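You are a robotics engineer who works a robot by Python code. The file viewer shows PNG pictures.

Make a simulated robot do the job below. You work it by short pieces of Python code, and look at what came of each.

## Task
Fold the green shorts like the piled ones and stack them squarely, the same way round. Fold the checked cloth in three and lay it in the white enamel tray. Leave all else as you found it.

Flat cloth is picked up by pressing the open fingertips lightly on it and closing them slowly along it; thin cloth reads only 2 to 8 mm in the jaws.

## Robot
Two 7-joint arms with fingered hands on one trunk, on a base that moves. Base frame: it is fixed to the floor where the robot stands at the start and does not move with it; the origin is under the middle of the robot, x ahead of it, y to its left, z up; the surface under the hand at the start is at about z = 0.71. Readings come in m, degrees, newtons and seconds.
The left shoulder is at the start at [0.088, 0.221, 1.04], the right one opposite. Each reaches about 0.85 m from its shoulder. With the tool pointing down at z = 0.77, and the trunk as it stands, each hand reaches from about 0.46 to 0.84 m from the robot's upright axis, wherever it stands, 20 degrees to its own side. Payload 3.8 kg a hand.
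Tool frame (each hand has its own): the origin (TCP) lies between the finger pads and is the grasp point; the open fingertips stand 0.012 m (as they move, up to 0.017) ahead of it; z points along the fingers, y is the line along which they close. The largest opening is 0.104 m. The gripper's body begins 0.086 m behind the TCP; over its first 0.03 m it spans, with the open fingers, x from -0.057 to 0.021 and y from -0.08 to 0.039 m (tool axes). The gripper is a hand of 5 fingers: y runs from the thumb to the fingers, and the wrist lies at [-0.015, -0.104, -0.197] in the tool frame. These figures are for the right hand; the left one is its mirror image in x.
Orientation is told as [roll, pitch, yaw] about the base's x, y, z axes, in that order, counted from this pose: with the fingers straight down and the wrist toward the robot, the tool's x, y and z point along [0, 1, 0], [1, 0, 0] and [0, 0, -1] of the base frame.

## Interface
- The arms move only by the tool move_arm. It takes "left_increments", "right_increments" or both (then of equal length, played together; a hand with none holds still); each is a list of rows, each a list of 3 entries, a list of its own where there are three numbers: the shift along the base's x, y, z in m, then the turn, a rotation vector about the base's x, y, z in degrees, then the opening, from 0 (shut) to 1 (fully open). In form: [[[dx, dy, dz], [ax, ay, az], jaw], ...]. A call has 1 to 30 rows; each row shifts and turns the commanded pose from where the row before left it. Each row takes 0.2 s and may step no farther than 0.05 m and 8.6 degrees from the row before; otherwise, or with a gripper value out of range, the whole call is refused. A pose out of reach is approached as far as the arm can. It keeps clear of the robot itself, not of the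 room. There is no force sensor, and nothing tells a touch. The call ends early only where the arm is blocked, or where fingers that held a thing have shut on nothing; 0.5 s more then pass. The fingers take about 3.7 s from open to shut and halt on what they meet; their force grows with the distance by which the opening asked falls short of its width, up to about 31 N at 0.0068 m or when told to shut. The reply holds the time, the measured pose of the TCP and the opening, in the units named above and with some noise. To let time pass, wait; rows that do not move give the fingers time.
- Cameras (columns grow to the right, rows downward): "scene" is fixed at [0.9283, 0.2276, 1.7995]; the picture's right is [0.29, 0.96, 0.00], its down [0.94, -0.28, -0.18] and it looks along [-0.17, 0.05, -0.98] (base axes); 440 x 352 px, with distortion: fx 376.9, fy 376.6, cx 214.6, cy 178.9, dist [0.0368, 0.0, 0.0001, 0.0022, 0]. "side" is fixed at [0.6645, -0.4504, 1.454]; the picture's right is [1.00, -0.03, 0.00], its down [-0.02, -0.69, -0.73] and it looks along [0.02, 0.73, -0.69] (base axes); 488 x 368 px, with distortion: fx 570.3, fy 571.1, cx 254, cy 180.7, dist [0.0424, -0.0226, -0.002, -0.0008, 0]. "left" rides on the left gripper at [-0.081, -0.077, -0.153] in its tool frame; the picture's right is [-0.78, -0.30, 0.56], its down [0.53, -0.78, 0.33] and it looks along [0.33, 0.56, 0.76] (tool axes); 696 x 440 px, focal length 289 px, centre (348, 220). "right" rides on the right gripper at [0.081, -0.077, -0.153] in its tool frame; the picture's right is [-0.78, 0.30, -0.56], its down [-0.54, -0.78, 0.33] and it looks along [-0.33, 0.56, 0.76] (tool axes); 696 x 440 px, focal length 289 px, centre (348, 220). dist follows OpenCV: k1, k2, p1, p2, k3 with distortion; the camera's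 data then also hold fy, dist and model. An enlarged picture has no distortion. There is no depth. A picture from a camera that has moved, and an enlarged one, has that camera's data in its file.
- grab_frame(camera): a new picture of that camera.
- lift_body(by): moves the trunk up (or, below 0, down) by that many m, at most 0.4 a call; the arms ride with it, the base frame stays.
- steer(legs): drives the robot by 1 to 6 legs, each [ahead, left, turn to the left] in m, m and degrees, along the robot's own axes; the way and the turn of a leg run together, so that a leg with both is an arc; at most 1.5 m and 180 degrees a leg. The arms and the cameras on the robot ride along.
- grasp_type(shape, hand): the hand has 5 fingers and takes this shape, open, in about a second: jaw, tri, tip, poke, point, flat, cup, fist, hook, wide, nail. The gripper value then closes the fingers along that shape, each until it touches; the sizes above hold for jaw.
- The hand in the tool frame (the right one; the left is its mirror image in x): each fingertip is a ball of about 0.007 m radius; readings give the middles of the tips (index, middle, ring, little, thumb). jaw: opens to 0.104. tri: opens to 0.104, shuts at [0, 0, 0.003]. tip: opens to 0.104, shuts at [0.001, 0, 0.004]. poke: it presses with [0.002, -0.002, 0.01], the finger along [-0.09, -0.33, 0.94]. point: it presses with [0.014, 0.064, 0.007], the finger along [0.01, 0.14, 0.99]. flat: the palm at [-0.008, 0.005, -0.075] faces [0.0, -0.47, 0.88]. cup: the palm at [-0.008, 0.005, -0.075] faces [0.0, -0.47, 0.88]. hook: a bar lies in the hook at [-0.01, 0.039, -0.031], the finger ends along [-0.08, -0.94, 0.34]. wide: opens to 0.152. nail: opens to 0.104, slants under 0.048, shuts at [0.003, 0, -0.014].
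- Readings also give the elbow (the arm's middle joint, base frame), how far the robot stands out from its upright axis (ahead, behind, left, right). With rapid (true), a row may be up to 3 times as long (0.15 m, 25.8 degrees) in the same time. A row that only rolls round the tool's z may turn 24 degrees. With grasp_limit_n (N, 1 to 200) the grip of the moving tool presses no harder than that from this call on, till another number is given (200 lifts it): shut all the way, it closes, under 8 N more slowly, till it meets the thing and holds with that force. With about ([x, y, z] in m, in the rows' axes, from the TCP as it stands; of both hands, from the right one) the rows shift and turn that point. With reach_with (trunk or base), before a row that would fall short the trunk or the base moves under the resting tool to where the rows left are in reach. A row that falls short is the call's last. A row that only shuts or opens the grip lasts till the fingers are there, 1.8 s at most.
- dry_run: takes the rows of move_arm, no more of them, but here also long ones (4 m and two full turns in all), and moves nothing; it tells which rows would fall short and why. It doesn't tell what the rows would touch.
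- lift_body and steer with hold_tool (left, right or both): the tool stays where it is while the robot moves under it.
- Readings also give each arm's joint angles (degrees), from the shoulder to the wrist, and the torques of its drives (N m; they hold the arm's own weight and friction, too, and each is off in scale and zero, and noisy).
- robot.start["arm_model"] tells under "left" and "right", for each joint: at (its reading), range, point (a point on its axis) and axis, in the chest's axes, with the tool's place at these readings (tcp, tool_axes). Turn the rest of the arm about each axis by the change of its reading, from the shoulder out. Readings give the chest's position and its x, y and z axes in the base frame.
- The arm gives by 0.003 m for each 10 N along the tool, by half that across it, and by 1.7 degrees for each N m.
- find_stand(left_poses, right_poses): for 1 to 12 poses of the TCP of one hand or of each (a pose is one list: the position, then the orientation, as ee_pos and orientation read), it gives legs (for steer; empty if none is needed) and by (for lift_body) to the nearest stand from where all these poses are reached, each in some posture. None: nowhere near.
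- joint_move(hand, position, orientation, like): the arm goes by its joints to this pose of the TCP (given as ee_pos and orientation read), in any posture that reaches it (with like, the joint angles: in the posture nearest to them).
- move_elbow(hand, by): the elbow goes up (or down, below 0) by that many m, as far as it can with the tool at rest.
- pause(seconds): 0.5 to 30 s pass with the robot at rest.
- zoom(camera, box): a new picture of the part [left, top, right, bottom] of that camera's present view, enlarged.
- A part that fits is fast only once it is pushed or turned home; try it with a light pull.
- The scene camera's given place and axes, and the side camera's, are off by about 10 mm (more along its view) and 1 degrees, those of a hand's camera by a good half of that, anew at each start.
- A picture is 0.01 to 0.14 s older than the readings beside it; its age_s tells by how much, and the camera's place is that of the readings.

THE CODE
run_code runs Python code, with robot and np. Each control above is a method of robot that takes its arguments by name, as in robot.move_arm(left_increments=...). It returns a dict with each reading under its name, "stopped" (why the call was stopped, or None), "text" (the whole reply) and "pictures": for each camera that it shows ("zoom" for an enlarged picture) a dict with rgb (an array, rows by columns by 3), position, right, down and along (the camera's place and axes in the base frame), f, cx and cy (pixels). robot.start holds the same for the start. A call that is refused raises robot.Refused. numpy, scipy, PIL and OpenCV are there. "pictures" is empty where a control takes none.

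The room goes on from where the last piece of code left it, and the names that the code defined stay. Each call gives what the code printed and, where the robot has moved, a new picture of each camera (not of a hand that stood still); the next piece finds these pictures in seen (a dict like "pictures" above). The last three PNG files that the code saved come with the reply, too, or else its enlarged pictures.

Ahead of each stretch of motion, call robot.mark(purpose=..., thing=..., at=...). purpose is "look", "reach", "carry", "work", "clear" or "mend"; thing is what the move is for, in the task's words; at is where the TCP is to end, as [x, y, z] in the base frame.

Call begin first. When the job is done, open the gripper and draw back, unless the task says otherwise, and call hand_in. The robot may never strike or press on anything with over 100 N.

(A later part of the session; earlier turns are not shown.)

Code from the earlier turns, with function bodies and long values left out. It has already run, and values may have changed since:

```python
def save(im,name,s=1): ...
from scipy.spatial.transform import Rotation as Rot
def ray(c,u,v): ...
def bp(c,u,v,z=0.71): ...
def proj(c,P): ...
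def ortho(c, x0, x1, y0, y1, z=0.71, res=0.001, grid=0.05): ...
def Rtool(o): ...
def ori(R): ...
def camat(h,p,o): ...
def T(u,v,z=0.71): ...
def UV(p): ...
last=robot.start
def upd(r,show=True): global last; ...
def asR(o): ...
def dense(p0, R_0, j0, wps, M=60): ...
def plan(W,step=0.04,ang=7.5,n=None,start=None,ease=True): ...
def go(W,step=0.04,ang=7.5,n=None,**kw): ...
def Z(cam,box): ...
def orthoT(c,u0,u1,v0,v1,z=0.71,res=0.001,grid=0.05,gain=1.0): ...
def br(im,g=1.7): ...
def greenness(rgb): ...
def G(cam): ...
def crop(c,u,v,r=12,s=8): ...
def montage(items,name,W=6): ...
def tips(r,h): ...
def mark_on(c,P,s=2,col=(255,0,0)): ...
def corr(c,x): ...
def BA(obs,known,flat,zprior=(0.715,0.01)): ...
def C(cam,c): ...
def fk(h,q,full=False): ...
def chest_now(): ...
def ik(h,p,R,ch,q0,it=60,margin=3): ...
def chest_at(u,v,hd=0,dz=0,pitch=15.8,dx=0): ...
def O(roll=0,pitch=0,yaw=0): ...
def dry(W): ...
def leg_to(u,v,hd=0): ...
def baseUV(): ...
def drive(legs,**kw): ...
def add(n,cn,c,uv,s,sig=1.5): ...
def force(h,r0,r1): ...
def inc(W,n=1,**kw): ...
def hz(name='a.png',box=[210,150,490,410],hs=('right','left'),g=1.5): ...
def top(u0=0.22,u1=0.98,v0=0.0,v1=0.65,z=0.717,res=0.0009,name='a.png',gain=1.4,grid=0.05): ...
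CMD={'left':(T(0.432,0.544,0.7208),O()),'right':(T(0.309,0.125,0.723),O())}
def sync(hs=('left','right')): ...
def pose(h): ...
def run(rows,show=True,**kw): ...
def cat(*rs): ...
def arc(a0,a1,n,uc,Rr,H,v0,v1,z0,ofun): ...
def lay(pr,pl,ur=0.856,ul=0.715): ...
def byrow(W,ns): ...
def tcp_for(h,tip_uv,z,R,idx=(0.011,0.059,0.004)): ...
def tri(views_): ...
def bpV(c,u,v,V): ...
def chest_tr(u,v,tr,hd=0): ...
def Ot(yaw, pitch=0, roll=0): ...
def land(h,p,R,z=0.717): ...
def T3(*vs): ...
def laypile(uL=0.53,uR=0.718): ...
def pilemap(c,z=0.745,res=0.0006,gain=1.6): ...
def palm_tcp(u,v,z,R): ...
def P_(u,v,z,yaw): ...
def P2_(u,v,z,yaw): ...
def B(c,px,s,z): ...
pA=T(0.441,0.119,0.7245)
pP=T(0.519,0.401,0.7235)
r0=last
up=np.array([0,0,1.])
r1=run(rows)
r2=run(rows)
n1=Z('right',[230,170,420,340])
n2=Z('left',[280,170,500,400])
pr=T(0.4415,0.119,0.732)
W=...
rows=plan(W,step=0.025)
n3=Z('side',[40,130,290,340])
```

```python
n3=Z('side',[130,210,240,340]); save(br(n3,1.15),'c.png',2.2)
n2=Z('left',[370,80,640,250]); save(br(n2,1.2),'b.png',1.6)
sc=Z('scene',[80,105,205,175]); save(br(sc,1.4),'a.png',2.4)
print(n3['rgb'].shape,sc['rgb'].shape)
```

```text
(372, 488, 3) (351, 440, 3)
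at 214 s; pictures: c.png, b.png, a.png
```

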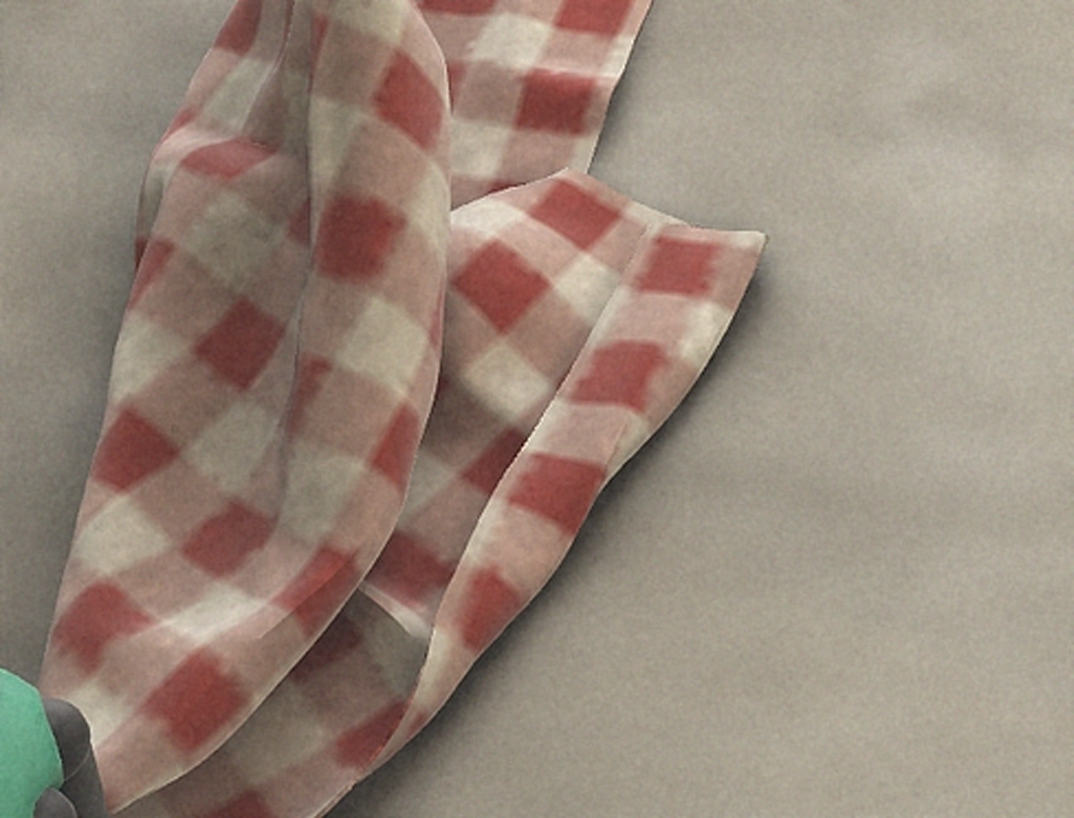

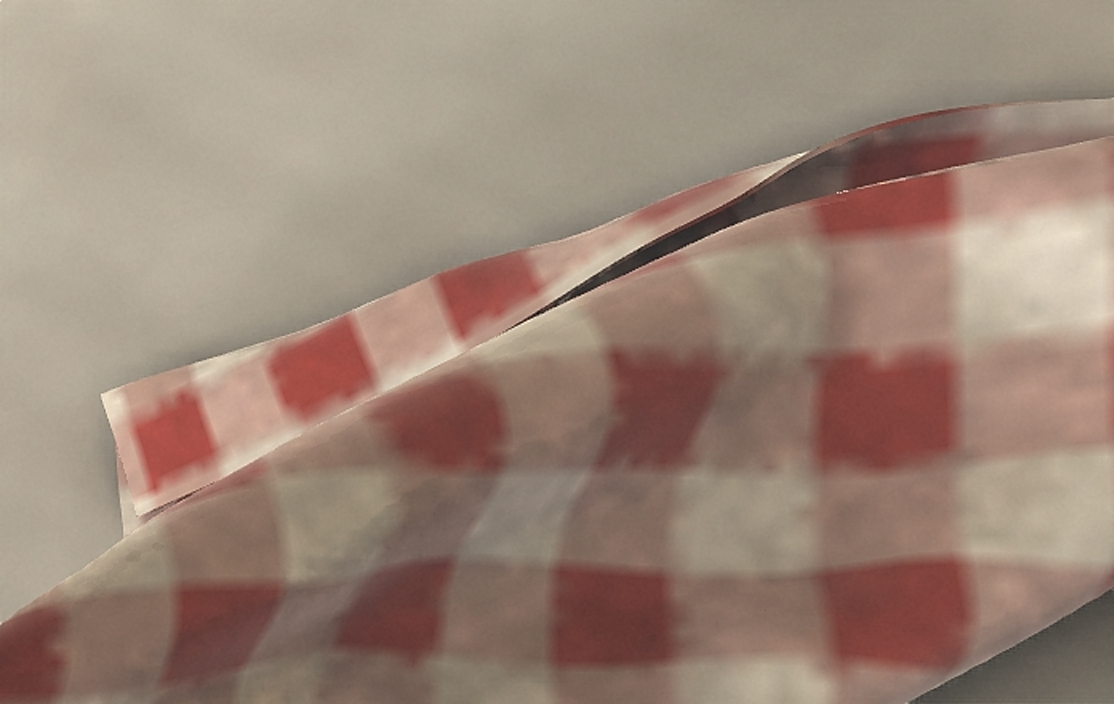

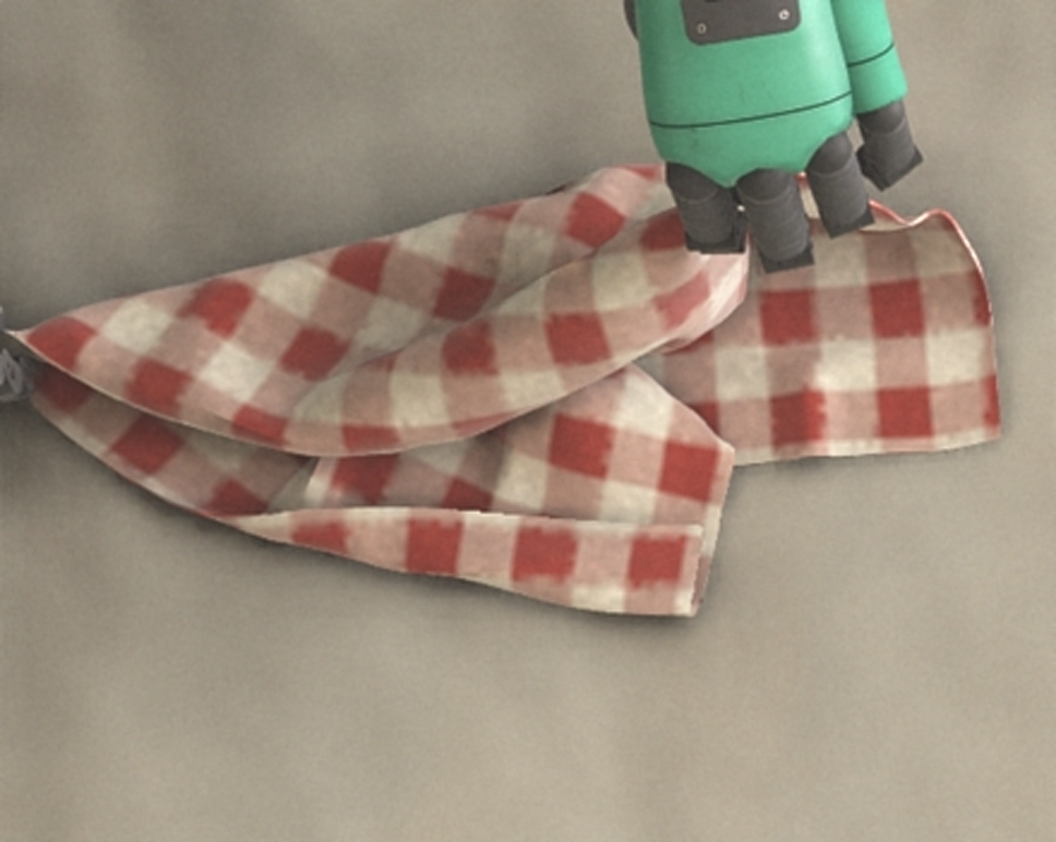

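```python
c2=C('left',n2); c3=C('side',n3); cs=C('scene',sc)
pts={'M':((137,515),(650,226),(700,528)),
     "P'":((102,394),(767,233),(694,614)),
     'k':(None,(568,168),(734,451)),
     'e1':((217,476),(612,300),(628,525)),
     'e2':((375,395),(557,400),(514,518)),
     'e3':((468,345),(532,445),(465,513)),
     'e4':((560,295),(497,492),(407,511)),
     'e5':(None,(430,650),(290,514))}
for k,(a,b,c) in pts.items():
    vs=[(c3,b,2.2),(cs,c,2.4)]
    o=T3(*vs); o2=T3((c2,a,1.6),*vs) if a else None
    print(k,o[0].round(4),np.round(o[1],1).tolist(), None if o2 is None else (o2[0].round(4),np.round(o2[1],1).tolist()))
```

```text
M [0.4942 0.3723 0.7136] [[0.6, 0.3], [0.0, -0.5]] (array([0.4938, 0.3724, 0.7124]), [[-1.0, -0.8], [0.1, 1.2], [0.3, -0.7]])
P' [0.5272 0.3738 0.7219] [[0.8, 0.4], [0.0, -0.7]] (array([0.527 , 0.3728, 0.721 ]), [[-4.8, 1.1], [0.0, 2.6], [-1.1, -0.7]])
k [0.4662 0.3824 0.7152] [[0.3, 0.2], [0.0, -0.3]] None
e1 [0.4943 0.3468 0.7128] [[0.6, 0.3], [0.0, -0.5]] (array([0.4942, 0.3478, 0.7129]), [[4.7, -1.6], [1.2, -1.2], [1.3, -0.6]])
e2 [0.496  0.308  0.7199] [[-0.1, 0.1], [0.1, -0.0]] (array([0.4953, 0.3086, 0.7182]), [[0.8, -2.2], [-0.7, 0.8], [1.2, -0.3]])
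e3 [0.4964 0.2915 0.7228] [[-1.0, -0.2], [0.1, 0.6]] (array([0.4957, 0.2902, 0.7217]), [[-8.3, 0.8], [-2.9, 2.5], [-1.1, 0.1]])
e4 [0.4972 0.2724 0.7283] [[0.6, 0.3], [0.0, -0.5]] (array([0.4959, 0.2711, 0.7262]), [[-10.5, -0.3], [-2.2, 4.0], [-0.8, -1.3]])
e5 [0.4987 0.2302 0.7222] [[0.7, 0.3], [0.0, -0.5]] None
at 214 s; pictures: none, as the robot has not moved
```

```python
pr=CMD['right'][0]
robot.mark(purpose='work',thing='checked cloth',at=T(0.33,0.375,0.765).tolist())
W={'left':[(T(0.36,0.385,0.80),Ot(12,4),0),(T(0.33,0.375,0.765),Ot(12,8),0)]}
rows=plan(W,step=0.025); d=robot.dry_run(**rows)['text']; print(d[:200])
if 'every row' in d:
    run(rows)
    robot.mark(purpose='reach',thing='checked cloth',at=T(0.515,0.357,0.775).tolist())
    rows=cat(byrow({'left':[(T(0.328,0.376,0.768),Ot(12,8),0.2),(T(0.33,0.378,0.80),Ot(10,6),0.35)]},[3,2]))
    run(rows,show=False)
    run(plan({'left':[(T(0.40,0.372,0.825),Ot(6,3),0.38),(T(0.47,0.362,0.81),Ot(2,0),0.38),(T(0.515,0.357,0.775),Ot(0,0),0.38)]}))
    n3=Z('side',[20,130,290,368]); save(br(n3,1.1),'c.png',2)
    n2=Z('left',[300,150,560,380]); save(br(n2,1.2),'b.png',1.5)
    sc=top(0.22,0.65,0.0,0.6,0.715,0.0006,'a.png',1.3)
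```

```text
every row is in reach
left fingertips at the last pose, as now bent (base frame): [[0.452, 0.223, 0.758], [0.449, 0.243, 0.762], [0.449, 0.26, 0.765], [0.455, 0.275, 0.776], [0.444, 0.231, 0.766]]
t 215.5 stopped None base [0.0939, 0.3675, -21.3] chest [0.1072, 0.3606, 1.1388] [-0.212, 0.245]
  left [0.442, 0.2337, 0.7651] UV [0.3302 0.3754 0.7651] [-0.1, 8.0, -8.7] 0.0018 [56.1, 26.7, -81.4, 119.9, 21.8, -101.4, 94.7]
  right [0.4558, -0.0457, 0.7311] UV [0.4423 0.1191 0.7311] [-0.1, -1.8, -8.7] 0.0008 [4.5, 30.4, -5.1, 112.8, 27.9, -64.0, 3.8]
t 219.2 stopped None base [0.0939, 0.3675, -21.3] chest [0.1073, 0.3606, 1.1383] [-0.212, 0.245]
  left [0.6094, 0.1508, 0.7752] UV [0.5161 0.3574 0.7752] [0.1, 0.1, -20.9] 0.0393 [67.0, 19.0, -77.5, 88.8, 25.4, -76.4, 70.6]
  right [0.4558, -0.0456, 0.7311] UV [0.4423 0.1192 0.7311] [-0.1, -1.8, -8.7] 0.0008 [4.5, 30.4, -5.0, 112.9, 27.9, -64.1, 3.9]
at 221 s; pictures: scene, left, side, c.png, b.png, a.png
```

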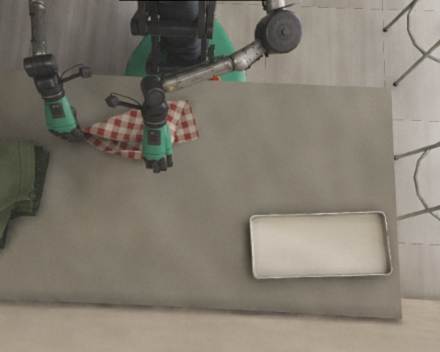

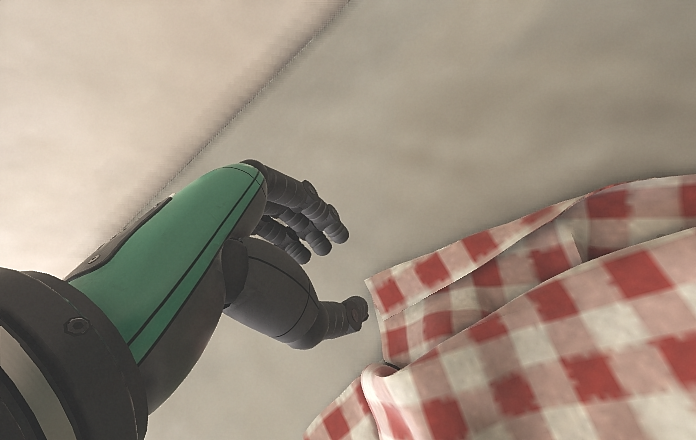

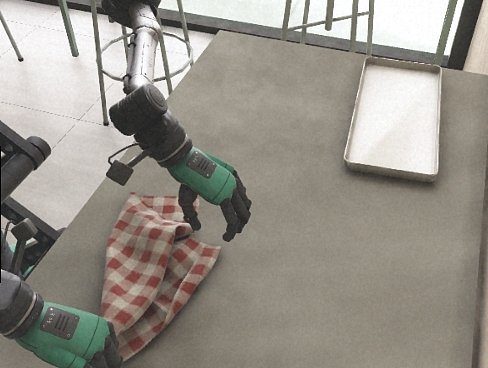

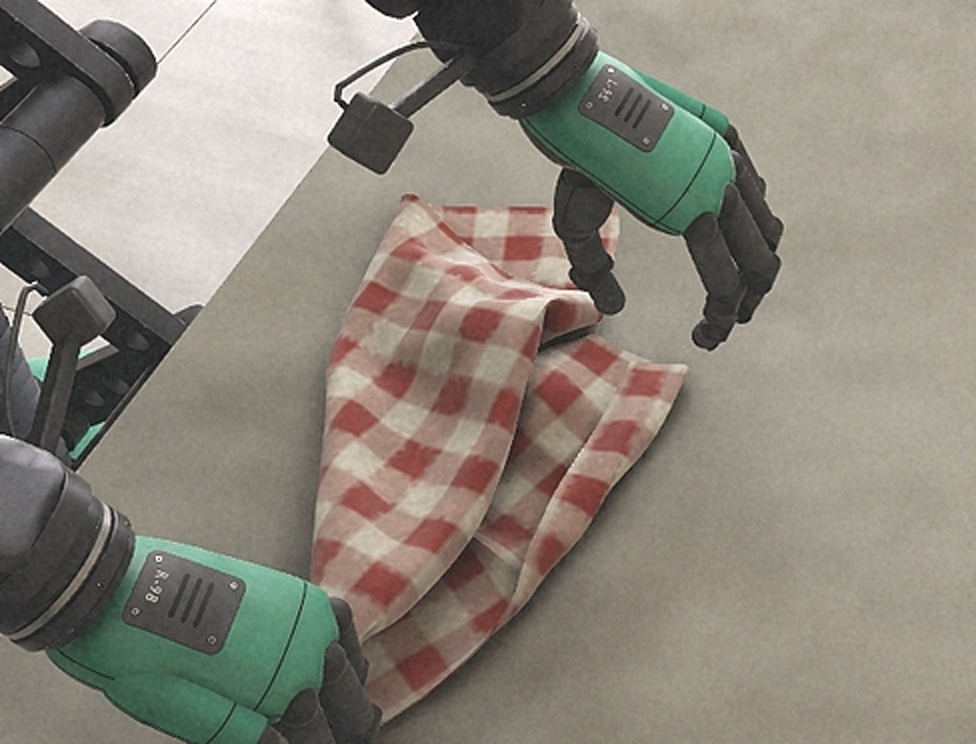

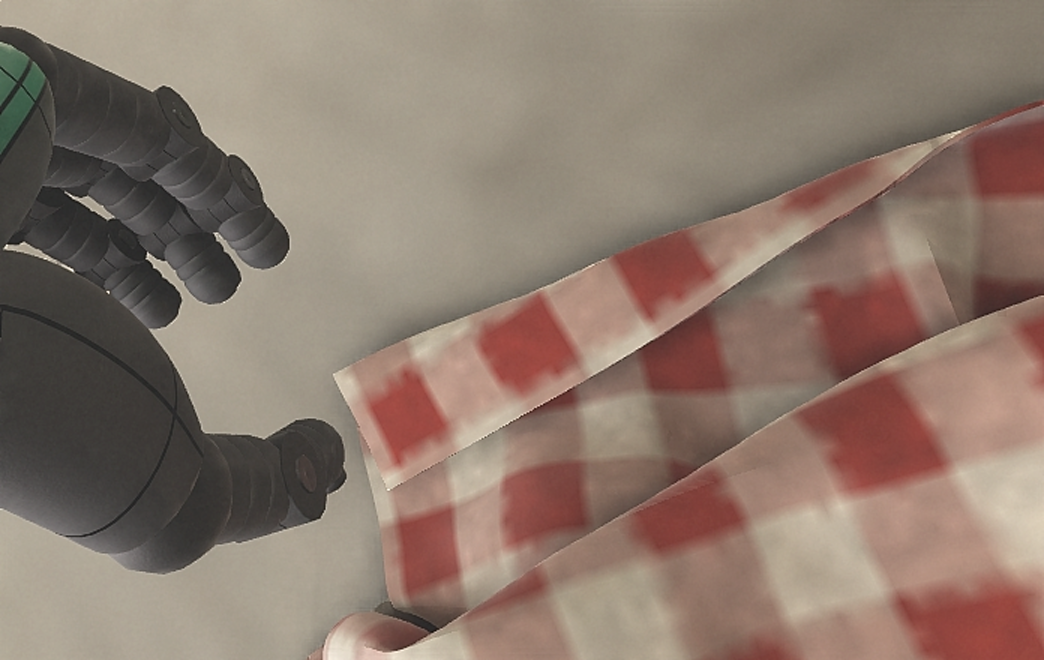

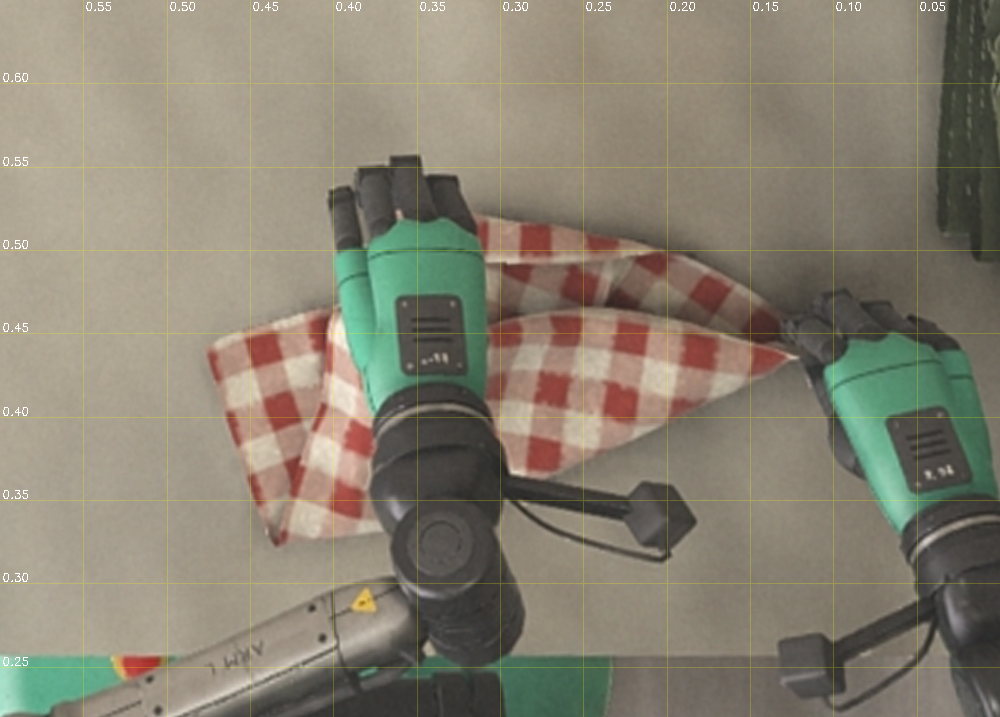

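```python
c2=C('left',n2); c3=C('side',n3)
print(B(c2,(388,490),1.5,0.7135),B(c2,(333,375),1.5,0.721),T3((c2,(333,375),1.5),(c3,(688,366),2)))
r0=last
p=T(0.5245,0.359,0.7205)
robot.mark(purpose='reach',thing='checked cloth',at=p.tolist())
r1=run(byrow({'left':[(p+up*0.015,Ot(0,-3),0.32),(p,Ot(0,-3),0.32)]},[2,2]))
print(force('left',r0,r1)[0].round(1),np.round([UV(q) for q in tips(r1,'left')],4))
n2=Z('left',[280,170,500,400]); save(br(n2,1.2),'b.png',1.4)
```

```text
[0.4924 0.3695 0.7135] [0.5264 0.3698 0.721 ] (array([0.5263, 0.3706, 0.7235]), [array([-4.4,  0.1]), array([-1. ,  1.6])])
t 222.1 stopped None base [0.0938, 0.3675, -21.3] chest [0.1067, 0.3611, 1.1385] [-0.212, 0.245]
  left [0.6184, 0.1488, 0.7227] UV [0.5253 0.3587 0.7227] [0.1, -3.1, -20.9] 0.032 [63.6, 17.5, -81.3, 82.4, 18.3, -68.4, 74.3]
  right [0.4552, -0.0455, 0.7313] UV [0.4417 0.1191 0.7313] [-0.2, -1.8, -8.7] 0.0008 [4.5, 30.4, -5.1, 112.9, 27.9, -64.0, 3.9]
[ 1.2 -0.4  2.8] [[0.549  0.3528 0.7201]
 [0.5482 0.3701 0.7195]
 [0.5492 0.3867 0.7234]
 [0.552  0.4014 0.7361]
 [0.5019 0.3584 0.718 ]]
at 222 s; pictures: scene, left, side, b.png
```

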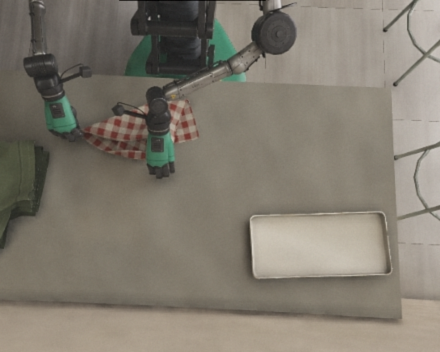

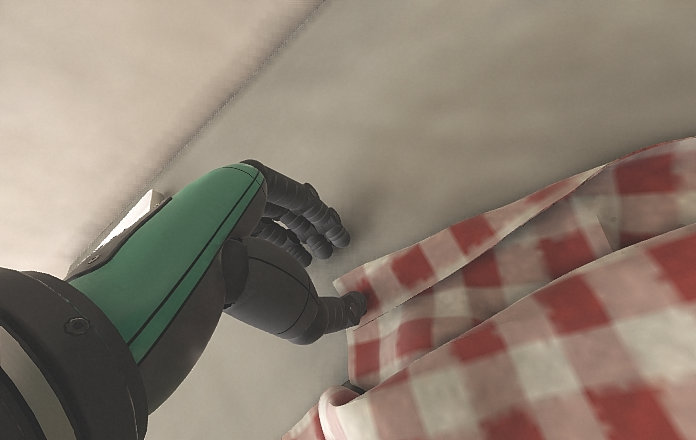

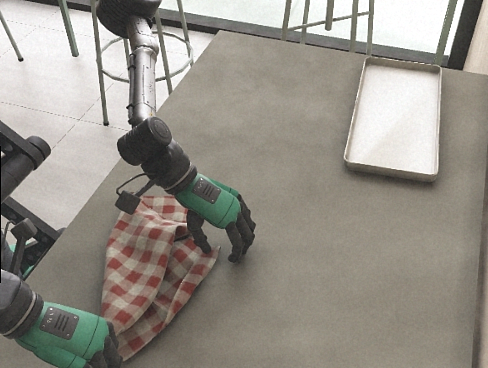

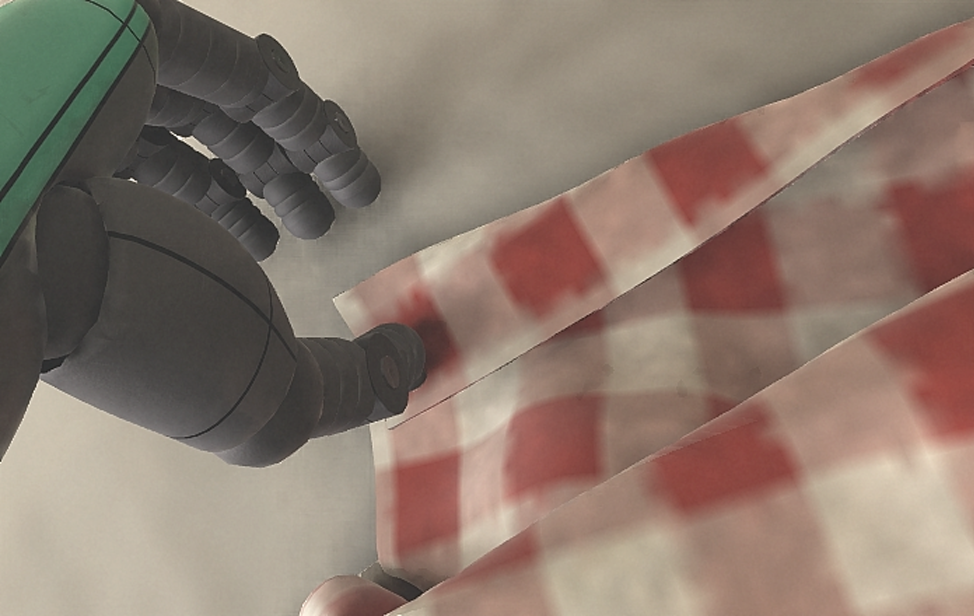

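```python
r2=run(byrow({'left':[(T(0.519,0.359,0.7205),Ot(0,-2),0.0)]},[8]))
print(force('left',r0,r2)[0].round(1),np.round([UV(q) for q in tips(r2,'left')],4))
n2=Z('left',[280,170,500,400]); save(br(n2,1.2),'b.png',1.4)
```

```text
t 227.5 stopped None base [0.0939, 0.3675, -21.3] chest [0.1073, 0.3605, 1.1385] [-0.212, 0.245]
  left [0.6137, 0.1507, 0.7203] UV [0.5202 0.3588 0.7203] [0.0, -1.9, -20.9] 0.0065 [63.3, 17.7, -81.1, 83.0, 19.2, -69.0, 74.0]
  right [0.4557, -0.0457, 0.7309] UV [0.4422 0.1191 0.7309] [-0.1, -1.8, -8.7] 0.0008 [4.5, 30.4, -5.0, 112.9, 27.9, -64.1, 3.9]
[ 0.8 -0.5 -0.4] [[0.5302 0.3506 0.717 ]
 [0.5274 0.3704 0.7183]
 [0.5259 0.3867 0.7207]
 [0.5289 0.4016 0.7323]
 [0.5211 0.3581 0.7223]]
at 228 s; pictures: scene, left, side, b.png
```

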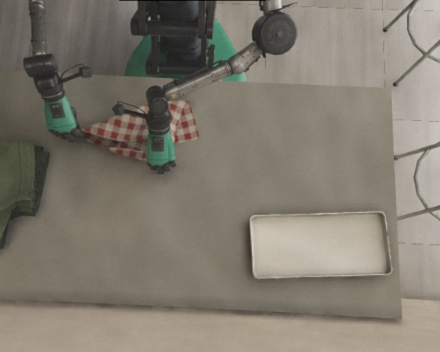

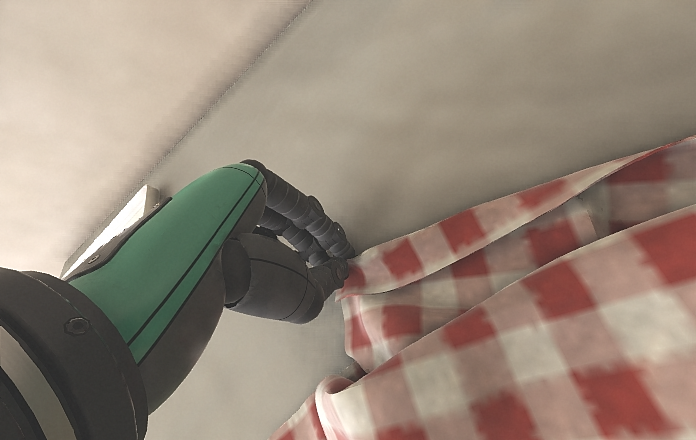

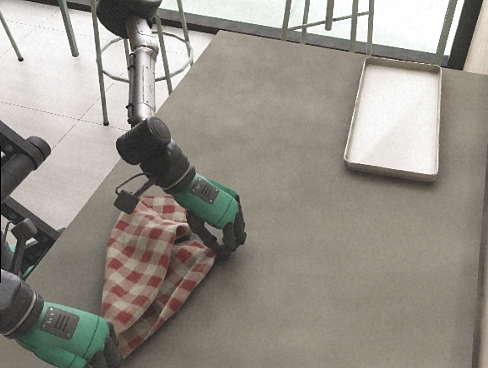

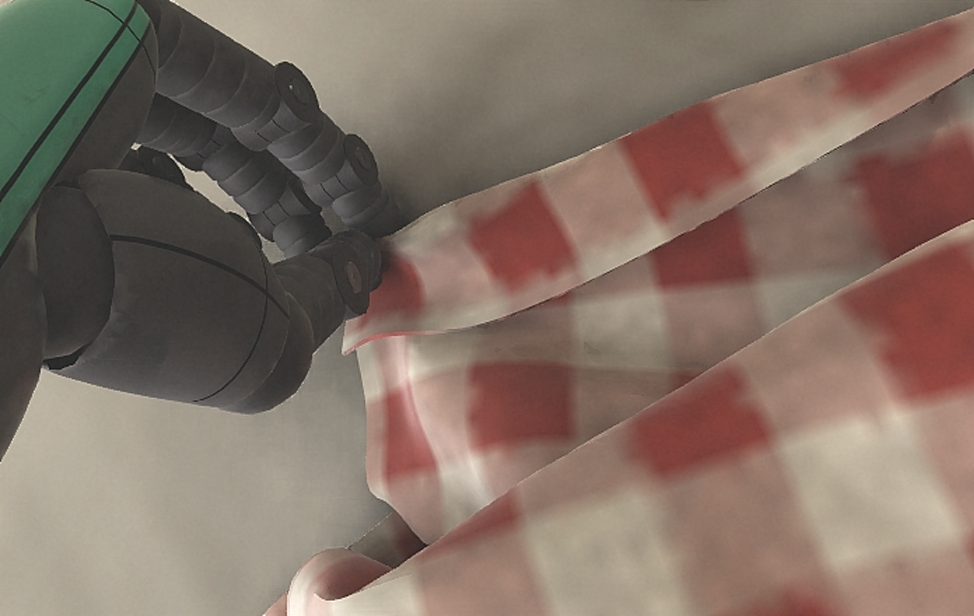

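```python
robot.mark(purpose='work',thing='checked cloth',at=T(0.68,0.503,1.03).tolist())
W={'left':[(T(0.535,0.372,0.77),Ot(0,-2),0),(T(0.60,0.44,0.89),Ot(0,-6),0),(T(0.68,0.503,1.03),Ot(0,-10),0)],
   'right':[(T(0.475,0.128,0.775),Ot(14,-2),0),(T(0.58,0.19,0.90),Ot(18,-6),0),(T(0.68,0.252,1.04),Ot(20,-10),0)]}
rows=plan(W,step=0.028); d=robot.dry_run(**rows)['text']; print(d[:200])
if 'every row' in d:
    run(rows)
    n3=G('side'); save(br(n3,1.1),'c.png',2)
```

```text
every row is in reach
left fingertips at the last pose, as now bent (base frame): [[0.82, 0.217, 1.028], [0.827, 0.235, 1.03], [0.829, 0.253, 1.031], [0.835, 0.266, 1.043], [0.816, 0.229, 1.032]]
righ
t 232.0 stopped None base [0.0938, 0.3675, -21.3] chest [0.1077, 0.3604, 1.1382] [-0.212, 0.245]
  left [0.8158, 0.228, 1.0296] UV [0.6817 0.5028 1.0296] [0.1, -10.1, -20.9] 0.0 [91.2, 25.8, -63.6, 70.1, 45.0, -72.0, 40.0]
  right [0.7264, -0.0069, 1.0382] UV [0.6815 0.2515 1.0382] [-0.2, -10.0, -0.7] 0.0008 [76.7, 12.3, -26.0, 65.6, 34.5, -77.8, 1.0]
at 232 s; pictures: scene, right, left, side, c.png
```

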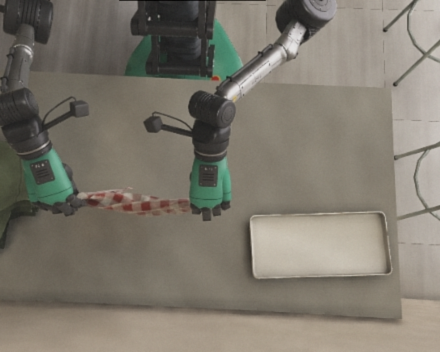

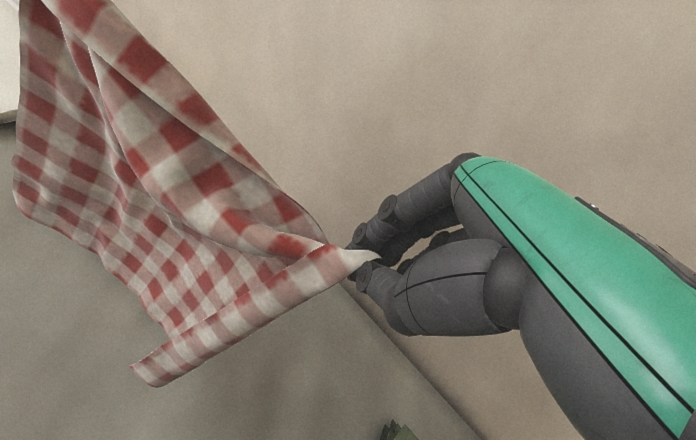

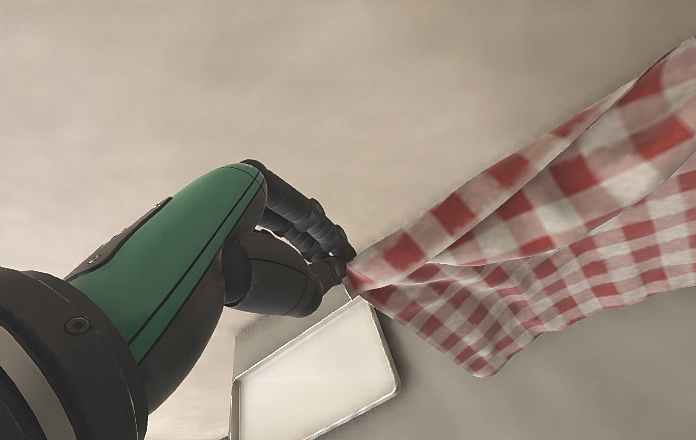

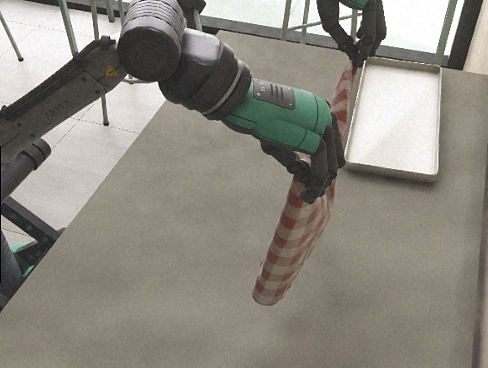

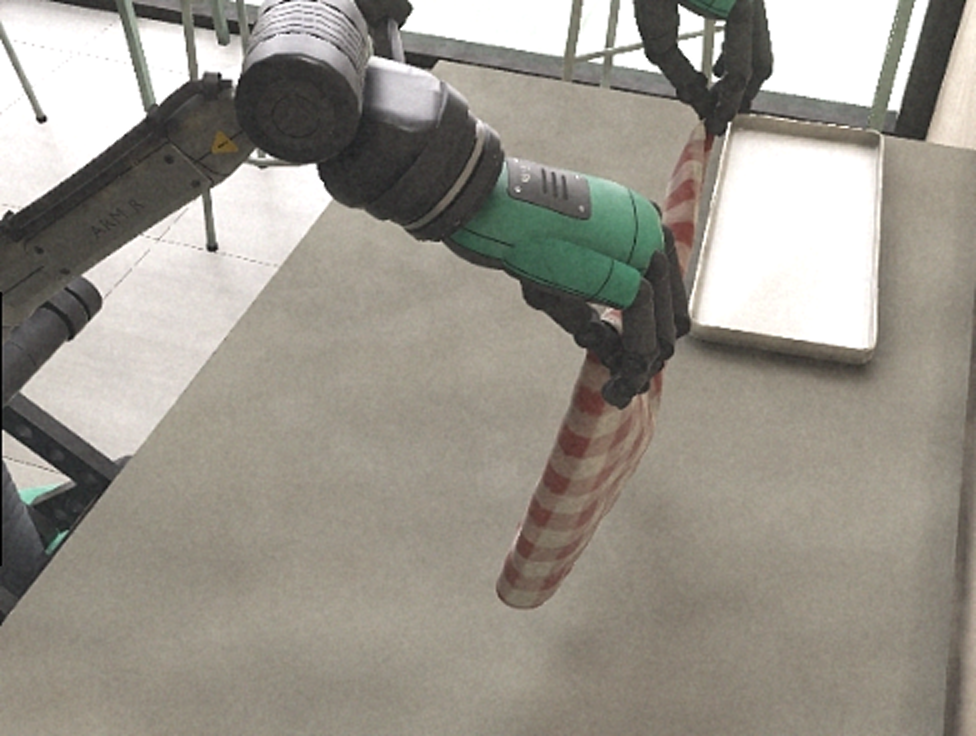

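```python
n1=Z('right',[0,0,420,400]); n2=Z('left',[300,20,696,400]); sc=Z('scene',[50,160,220,240])
save(br(n1,1.4),'a.png',1.7); save(br(n2,1.2),'b.png',1.7); save(br(sc,1.4),'c.png',2.4)
```

```text
at 236 s; pictures: a.png, b.png, c.png
```

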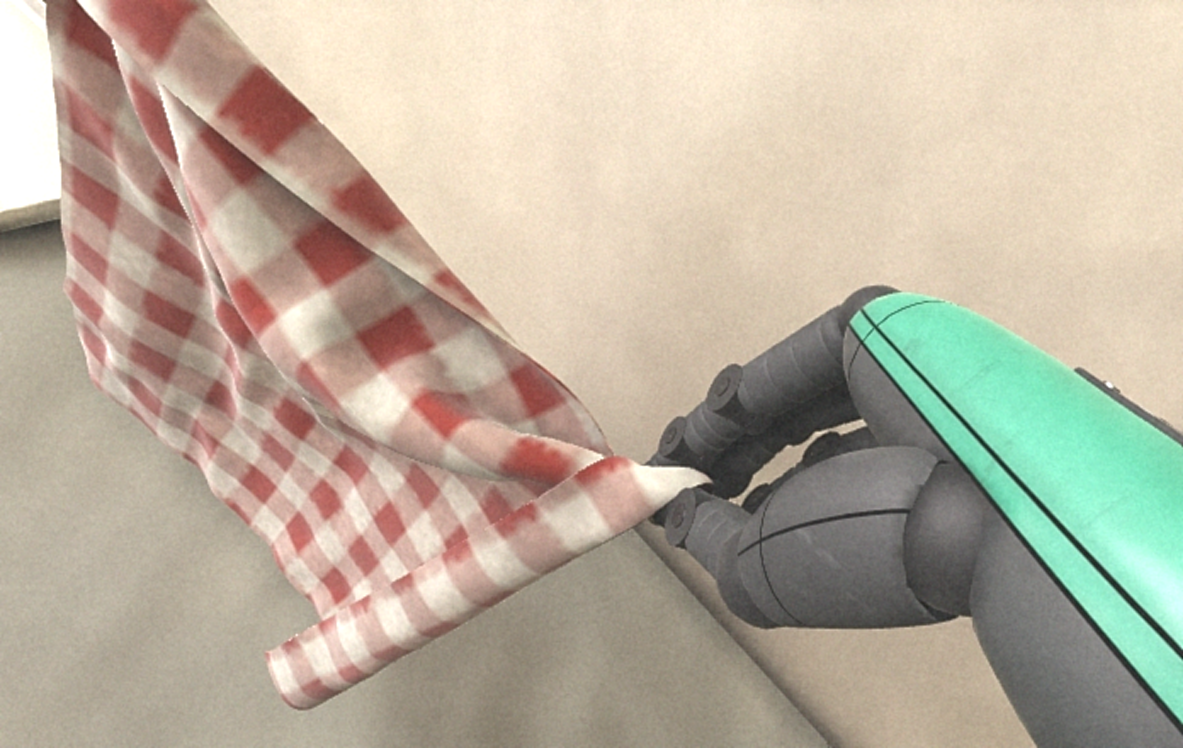

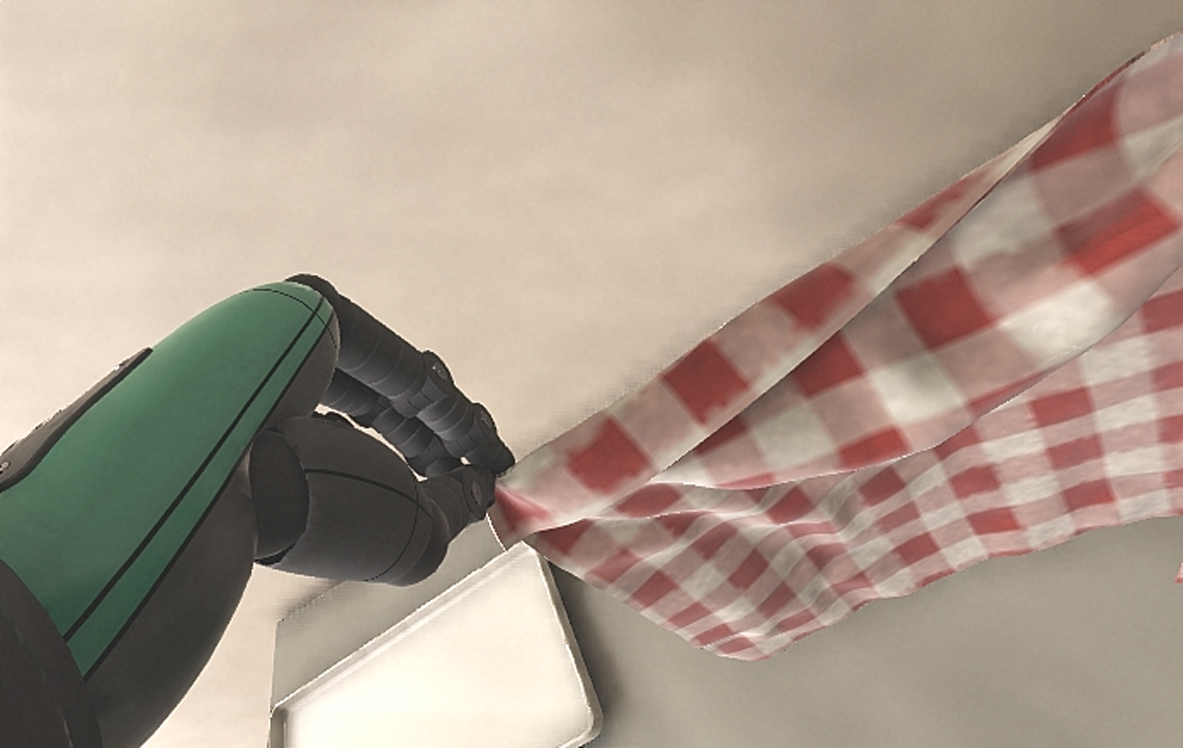

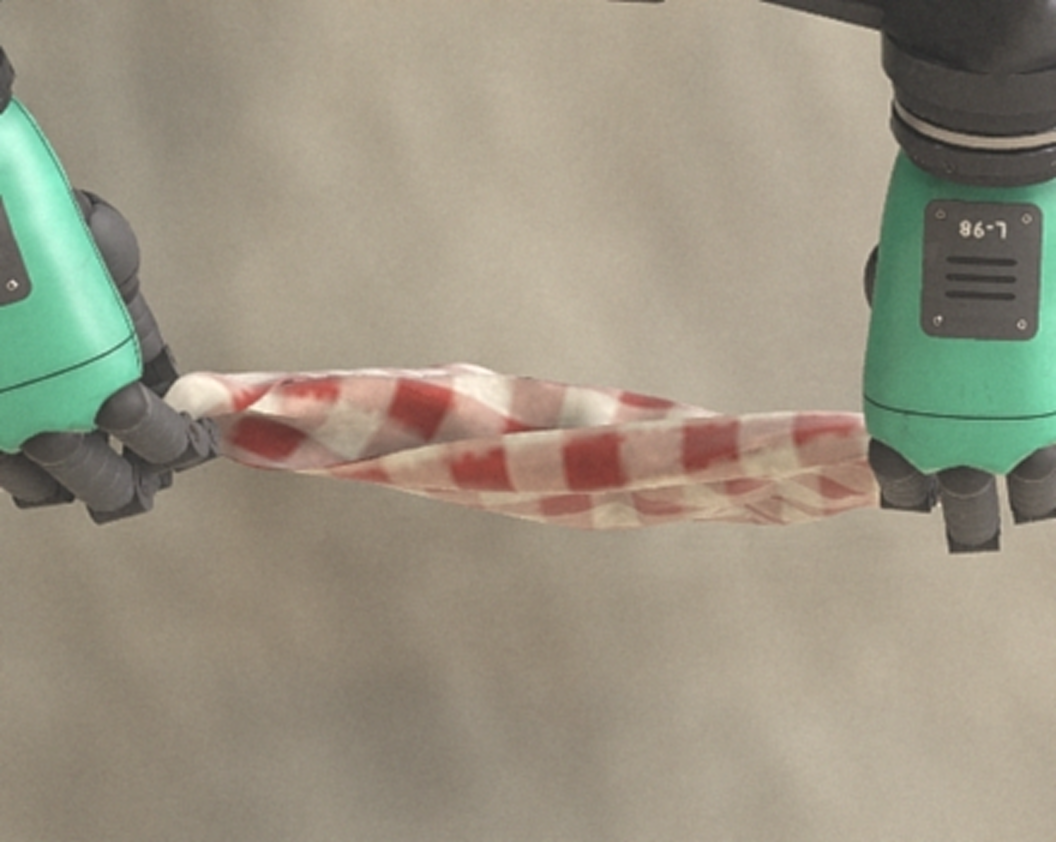

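```python
n3=Z('side',[220,150,380,330]); save(br(n3,1.1),'c.png',2)
c1=C('right',n1); c2=C('left',n2); c3=C('side',n3)
print('F',T3((c1,(100,388),1.7),(c2,(752,660),1.7)))
print('D',T3((c1,(268,652),1.7),(c2,(1176,580),1.7)))
print(last['left_joint angles'],last['right_joint angles'])
for u in(0.40,0.43,0.46):
    W={'left':[(T(u,0.503,1.02),Ot(0,-5),0)],'right':[(T(u,0.25,1.03),Ot(30,-10),0)]}
    print(u,robot.dry_run(**plan(W,step=0.03))['text'][:200])
```

```text
F (array([0.6729, 0.5054, 0.7459]), [array([ 0.9, -0.4]), array([0.4, 0.8])])
D (array([0.6307, 0.3123, 0.7842]), [array([ 0.5, -0.4]), array([0.6, 0.6])])
[91.2, 25.8, -63.6, 70.1, 45.0, -72.0, 40.0] [76.7, 12.3, -26.0, 65.6, 34.5, -77.8, 1.0]
0.4 every row is in reach
left fingertips at the last pose, as now bent (base frame): [[0.56, 0.318, 1.017], [0.566, 0.335, 1.016], [0.565, 0.352, 1.02], [0.571, 0.365, 1.032], [0.557, 0.329, 1.021]]
righ
0.43 every row is in reach
left fingertips at the last pose, as now bent (base frame): [[0.588, 0.308, 1.017], [0.594, 0.325, 1.016], [0.593, 0.342, 1.02], [0.599, 0.355, 1.032], [0.585, 0.319, 1.021]]
rig
0.46 every row is in reach
left fingertips at the last pose, as now bent (base frame): [[0.616, 0.297, 1.017], [0.623, 0.314, 1.016], [0.621, 0.332, 1.02], [0.627, 0.344, 1.032], [0.613, 0.308, 1.021]]
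rig
at 239 s; pictures: scene, side, c.png
```

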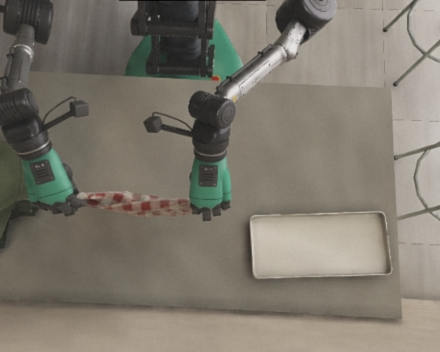

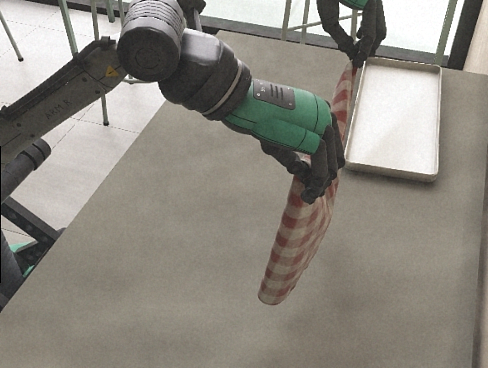

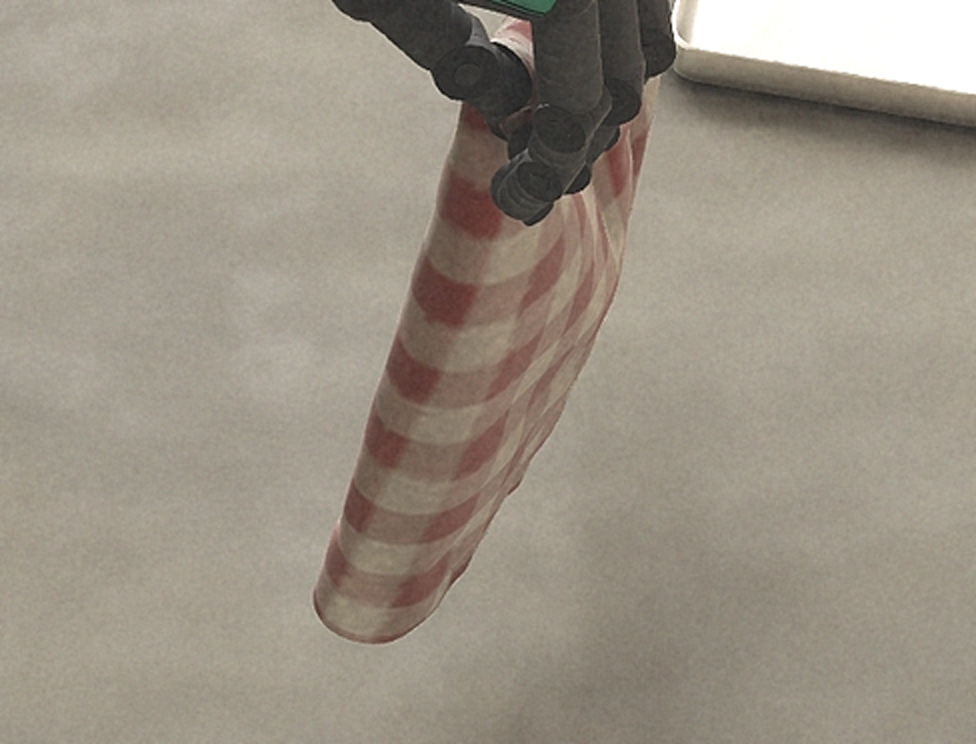

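```python
robot.mark(purpose='work',thing='checked cloth',at=T(0.42,0.50,1.015).tolist())
W={'left':[(T(0.42,0.50,1.015),Ot(0,-8),0)],'right':[(T(0.42,0.252,1.008),Ot(50,-28),0)]}
def smooth(W,N):
    rows=plan(W,n=200,ease=False); out={}
    s=np.round(200*(0.5-0.5*np.cos(np.pi*np.arange(N+1)/N))).astype(int)
    for k,v in rows.items():
        o=[]
        for a,b in zip(s[:-1],s[1:]):
            d=np.zeros(3);R=Rot.identity()
            for dd,aa,j in v[a:b]: d+=dd; R=Rot.from_rotvec(aa,degrees=True)*R
            o.append([d.tolist(),R.as_rotvec(degrees=True).tolist(),v[max(b-1,0)][2]])
        out[k]=o
    return out
rows=smooth(W,12); d=robot.dry_run(**rows)['text']; print(d[:100])
if 'every row' in d:
    run(rows)
    n3=G('side'); save(br(n3,1.1),'c.png',2)
```

```text
every row is in reach
left fingertips at the last pose, as now bent (base frame): [[0.578, 0.308, 1.
t 242.2 stopped None base [0.0939, 0.3675, -21.3] chest [0.1074, 0.3605, 1.1381] [-0.212, 0.245]
  left [0.5711, 0.3176, 1.0141] UV [0.4211 0.4997 1.0141] [-0.1, -8.1, -20.8] 0.0 [80.8, 53.0, -58.9, 134.7, 49.1, -96.3, 69.2]
  right [0.4833, 0.0863, 1.0066] UV [0.4212 0.2523 1.0066] [-0.1, -28.0, 29.3] 0.0008 [24.0, 31.2, 0.8, 132.2, 66.8, -75.7, -13.1]
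at 242 s; pictures: scene, right, left, side, c.png
```

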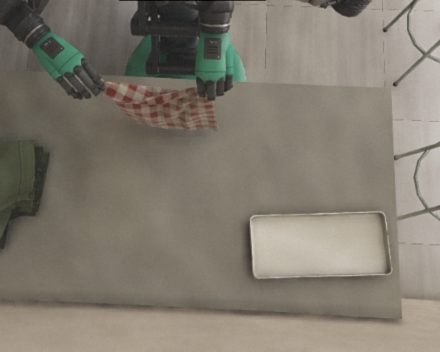

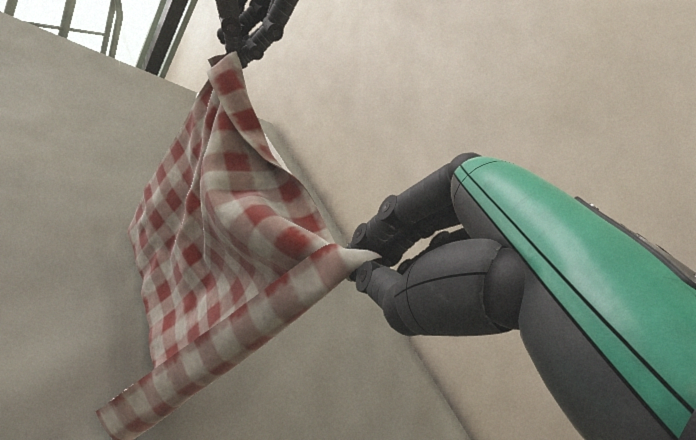

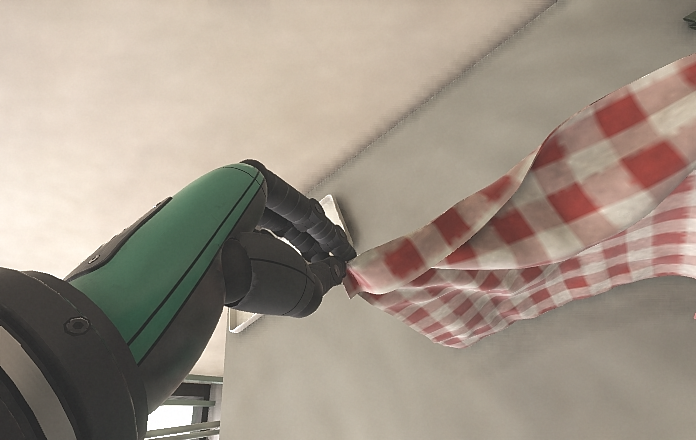

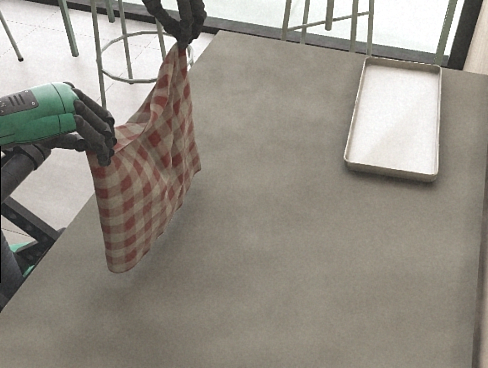

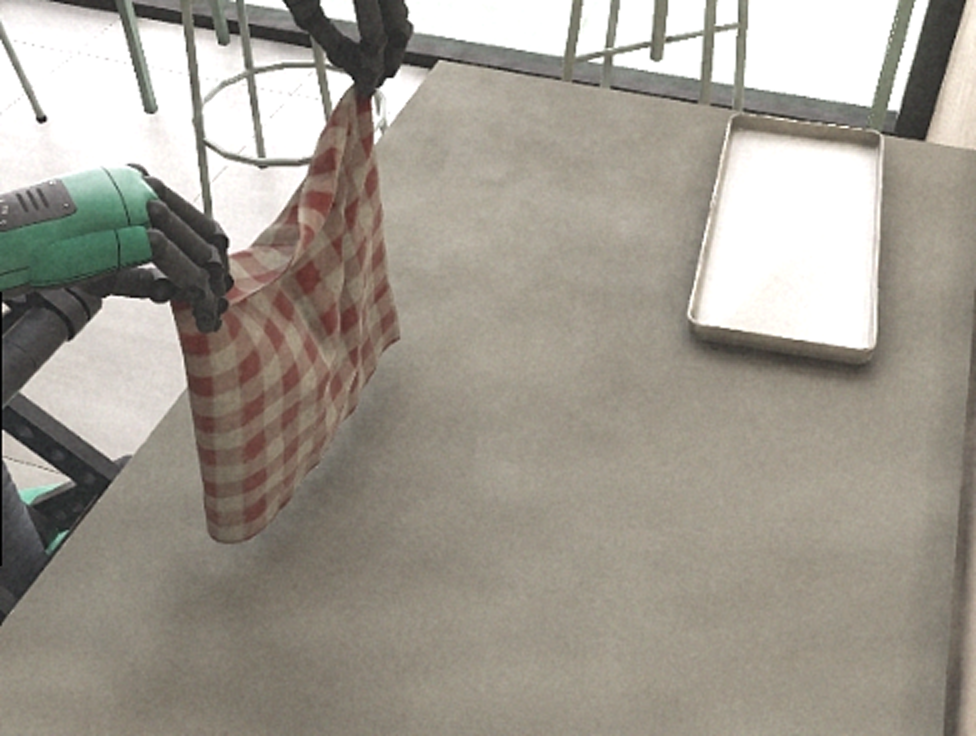

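```python
n1=Z('right',[60,20,400,440]); n2=Z('left',[320,40,696,380]); n3=Z('side',[60,30,230,290]); sc=Z('scene',[90,65,235,145])
save(br(n1,1.4),'a.png',1.7); save(br(n3,1.2),'b.png',2.2); save(br(sc,1.4),'c.png',2.2)
```

```text
at 246 s; pictures: a.png, b.png, c.png
```

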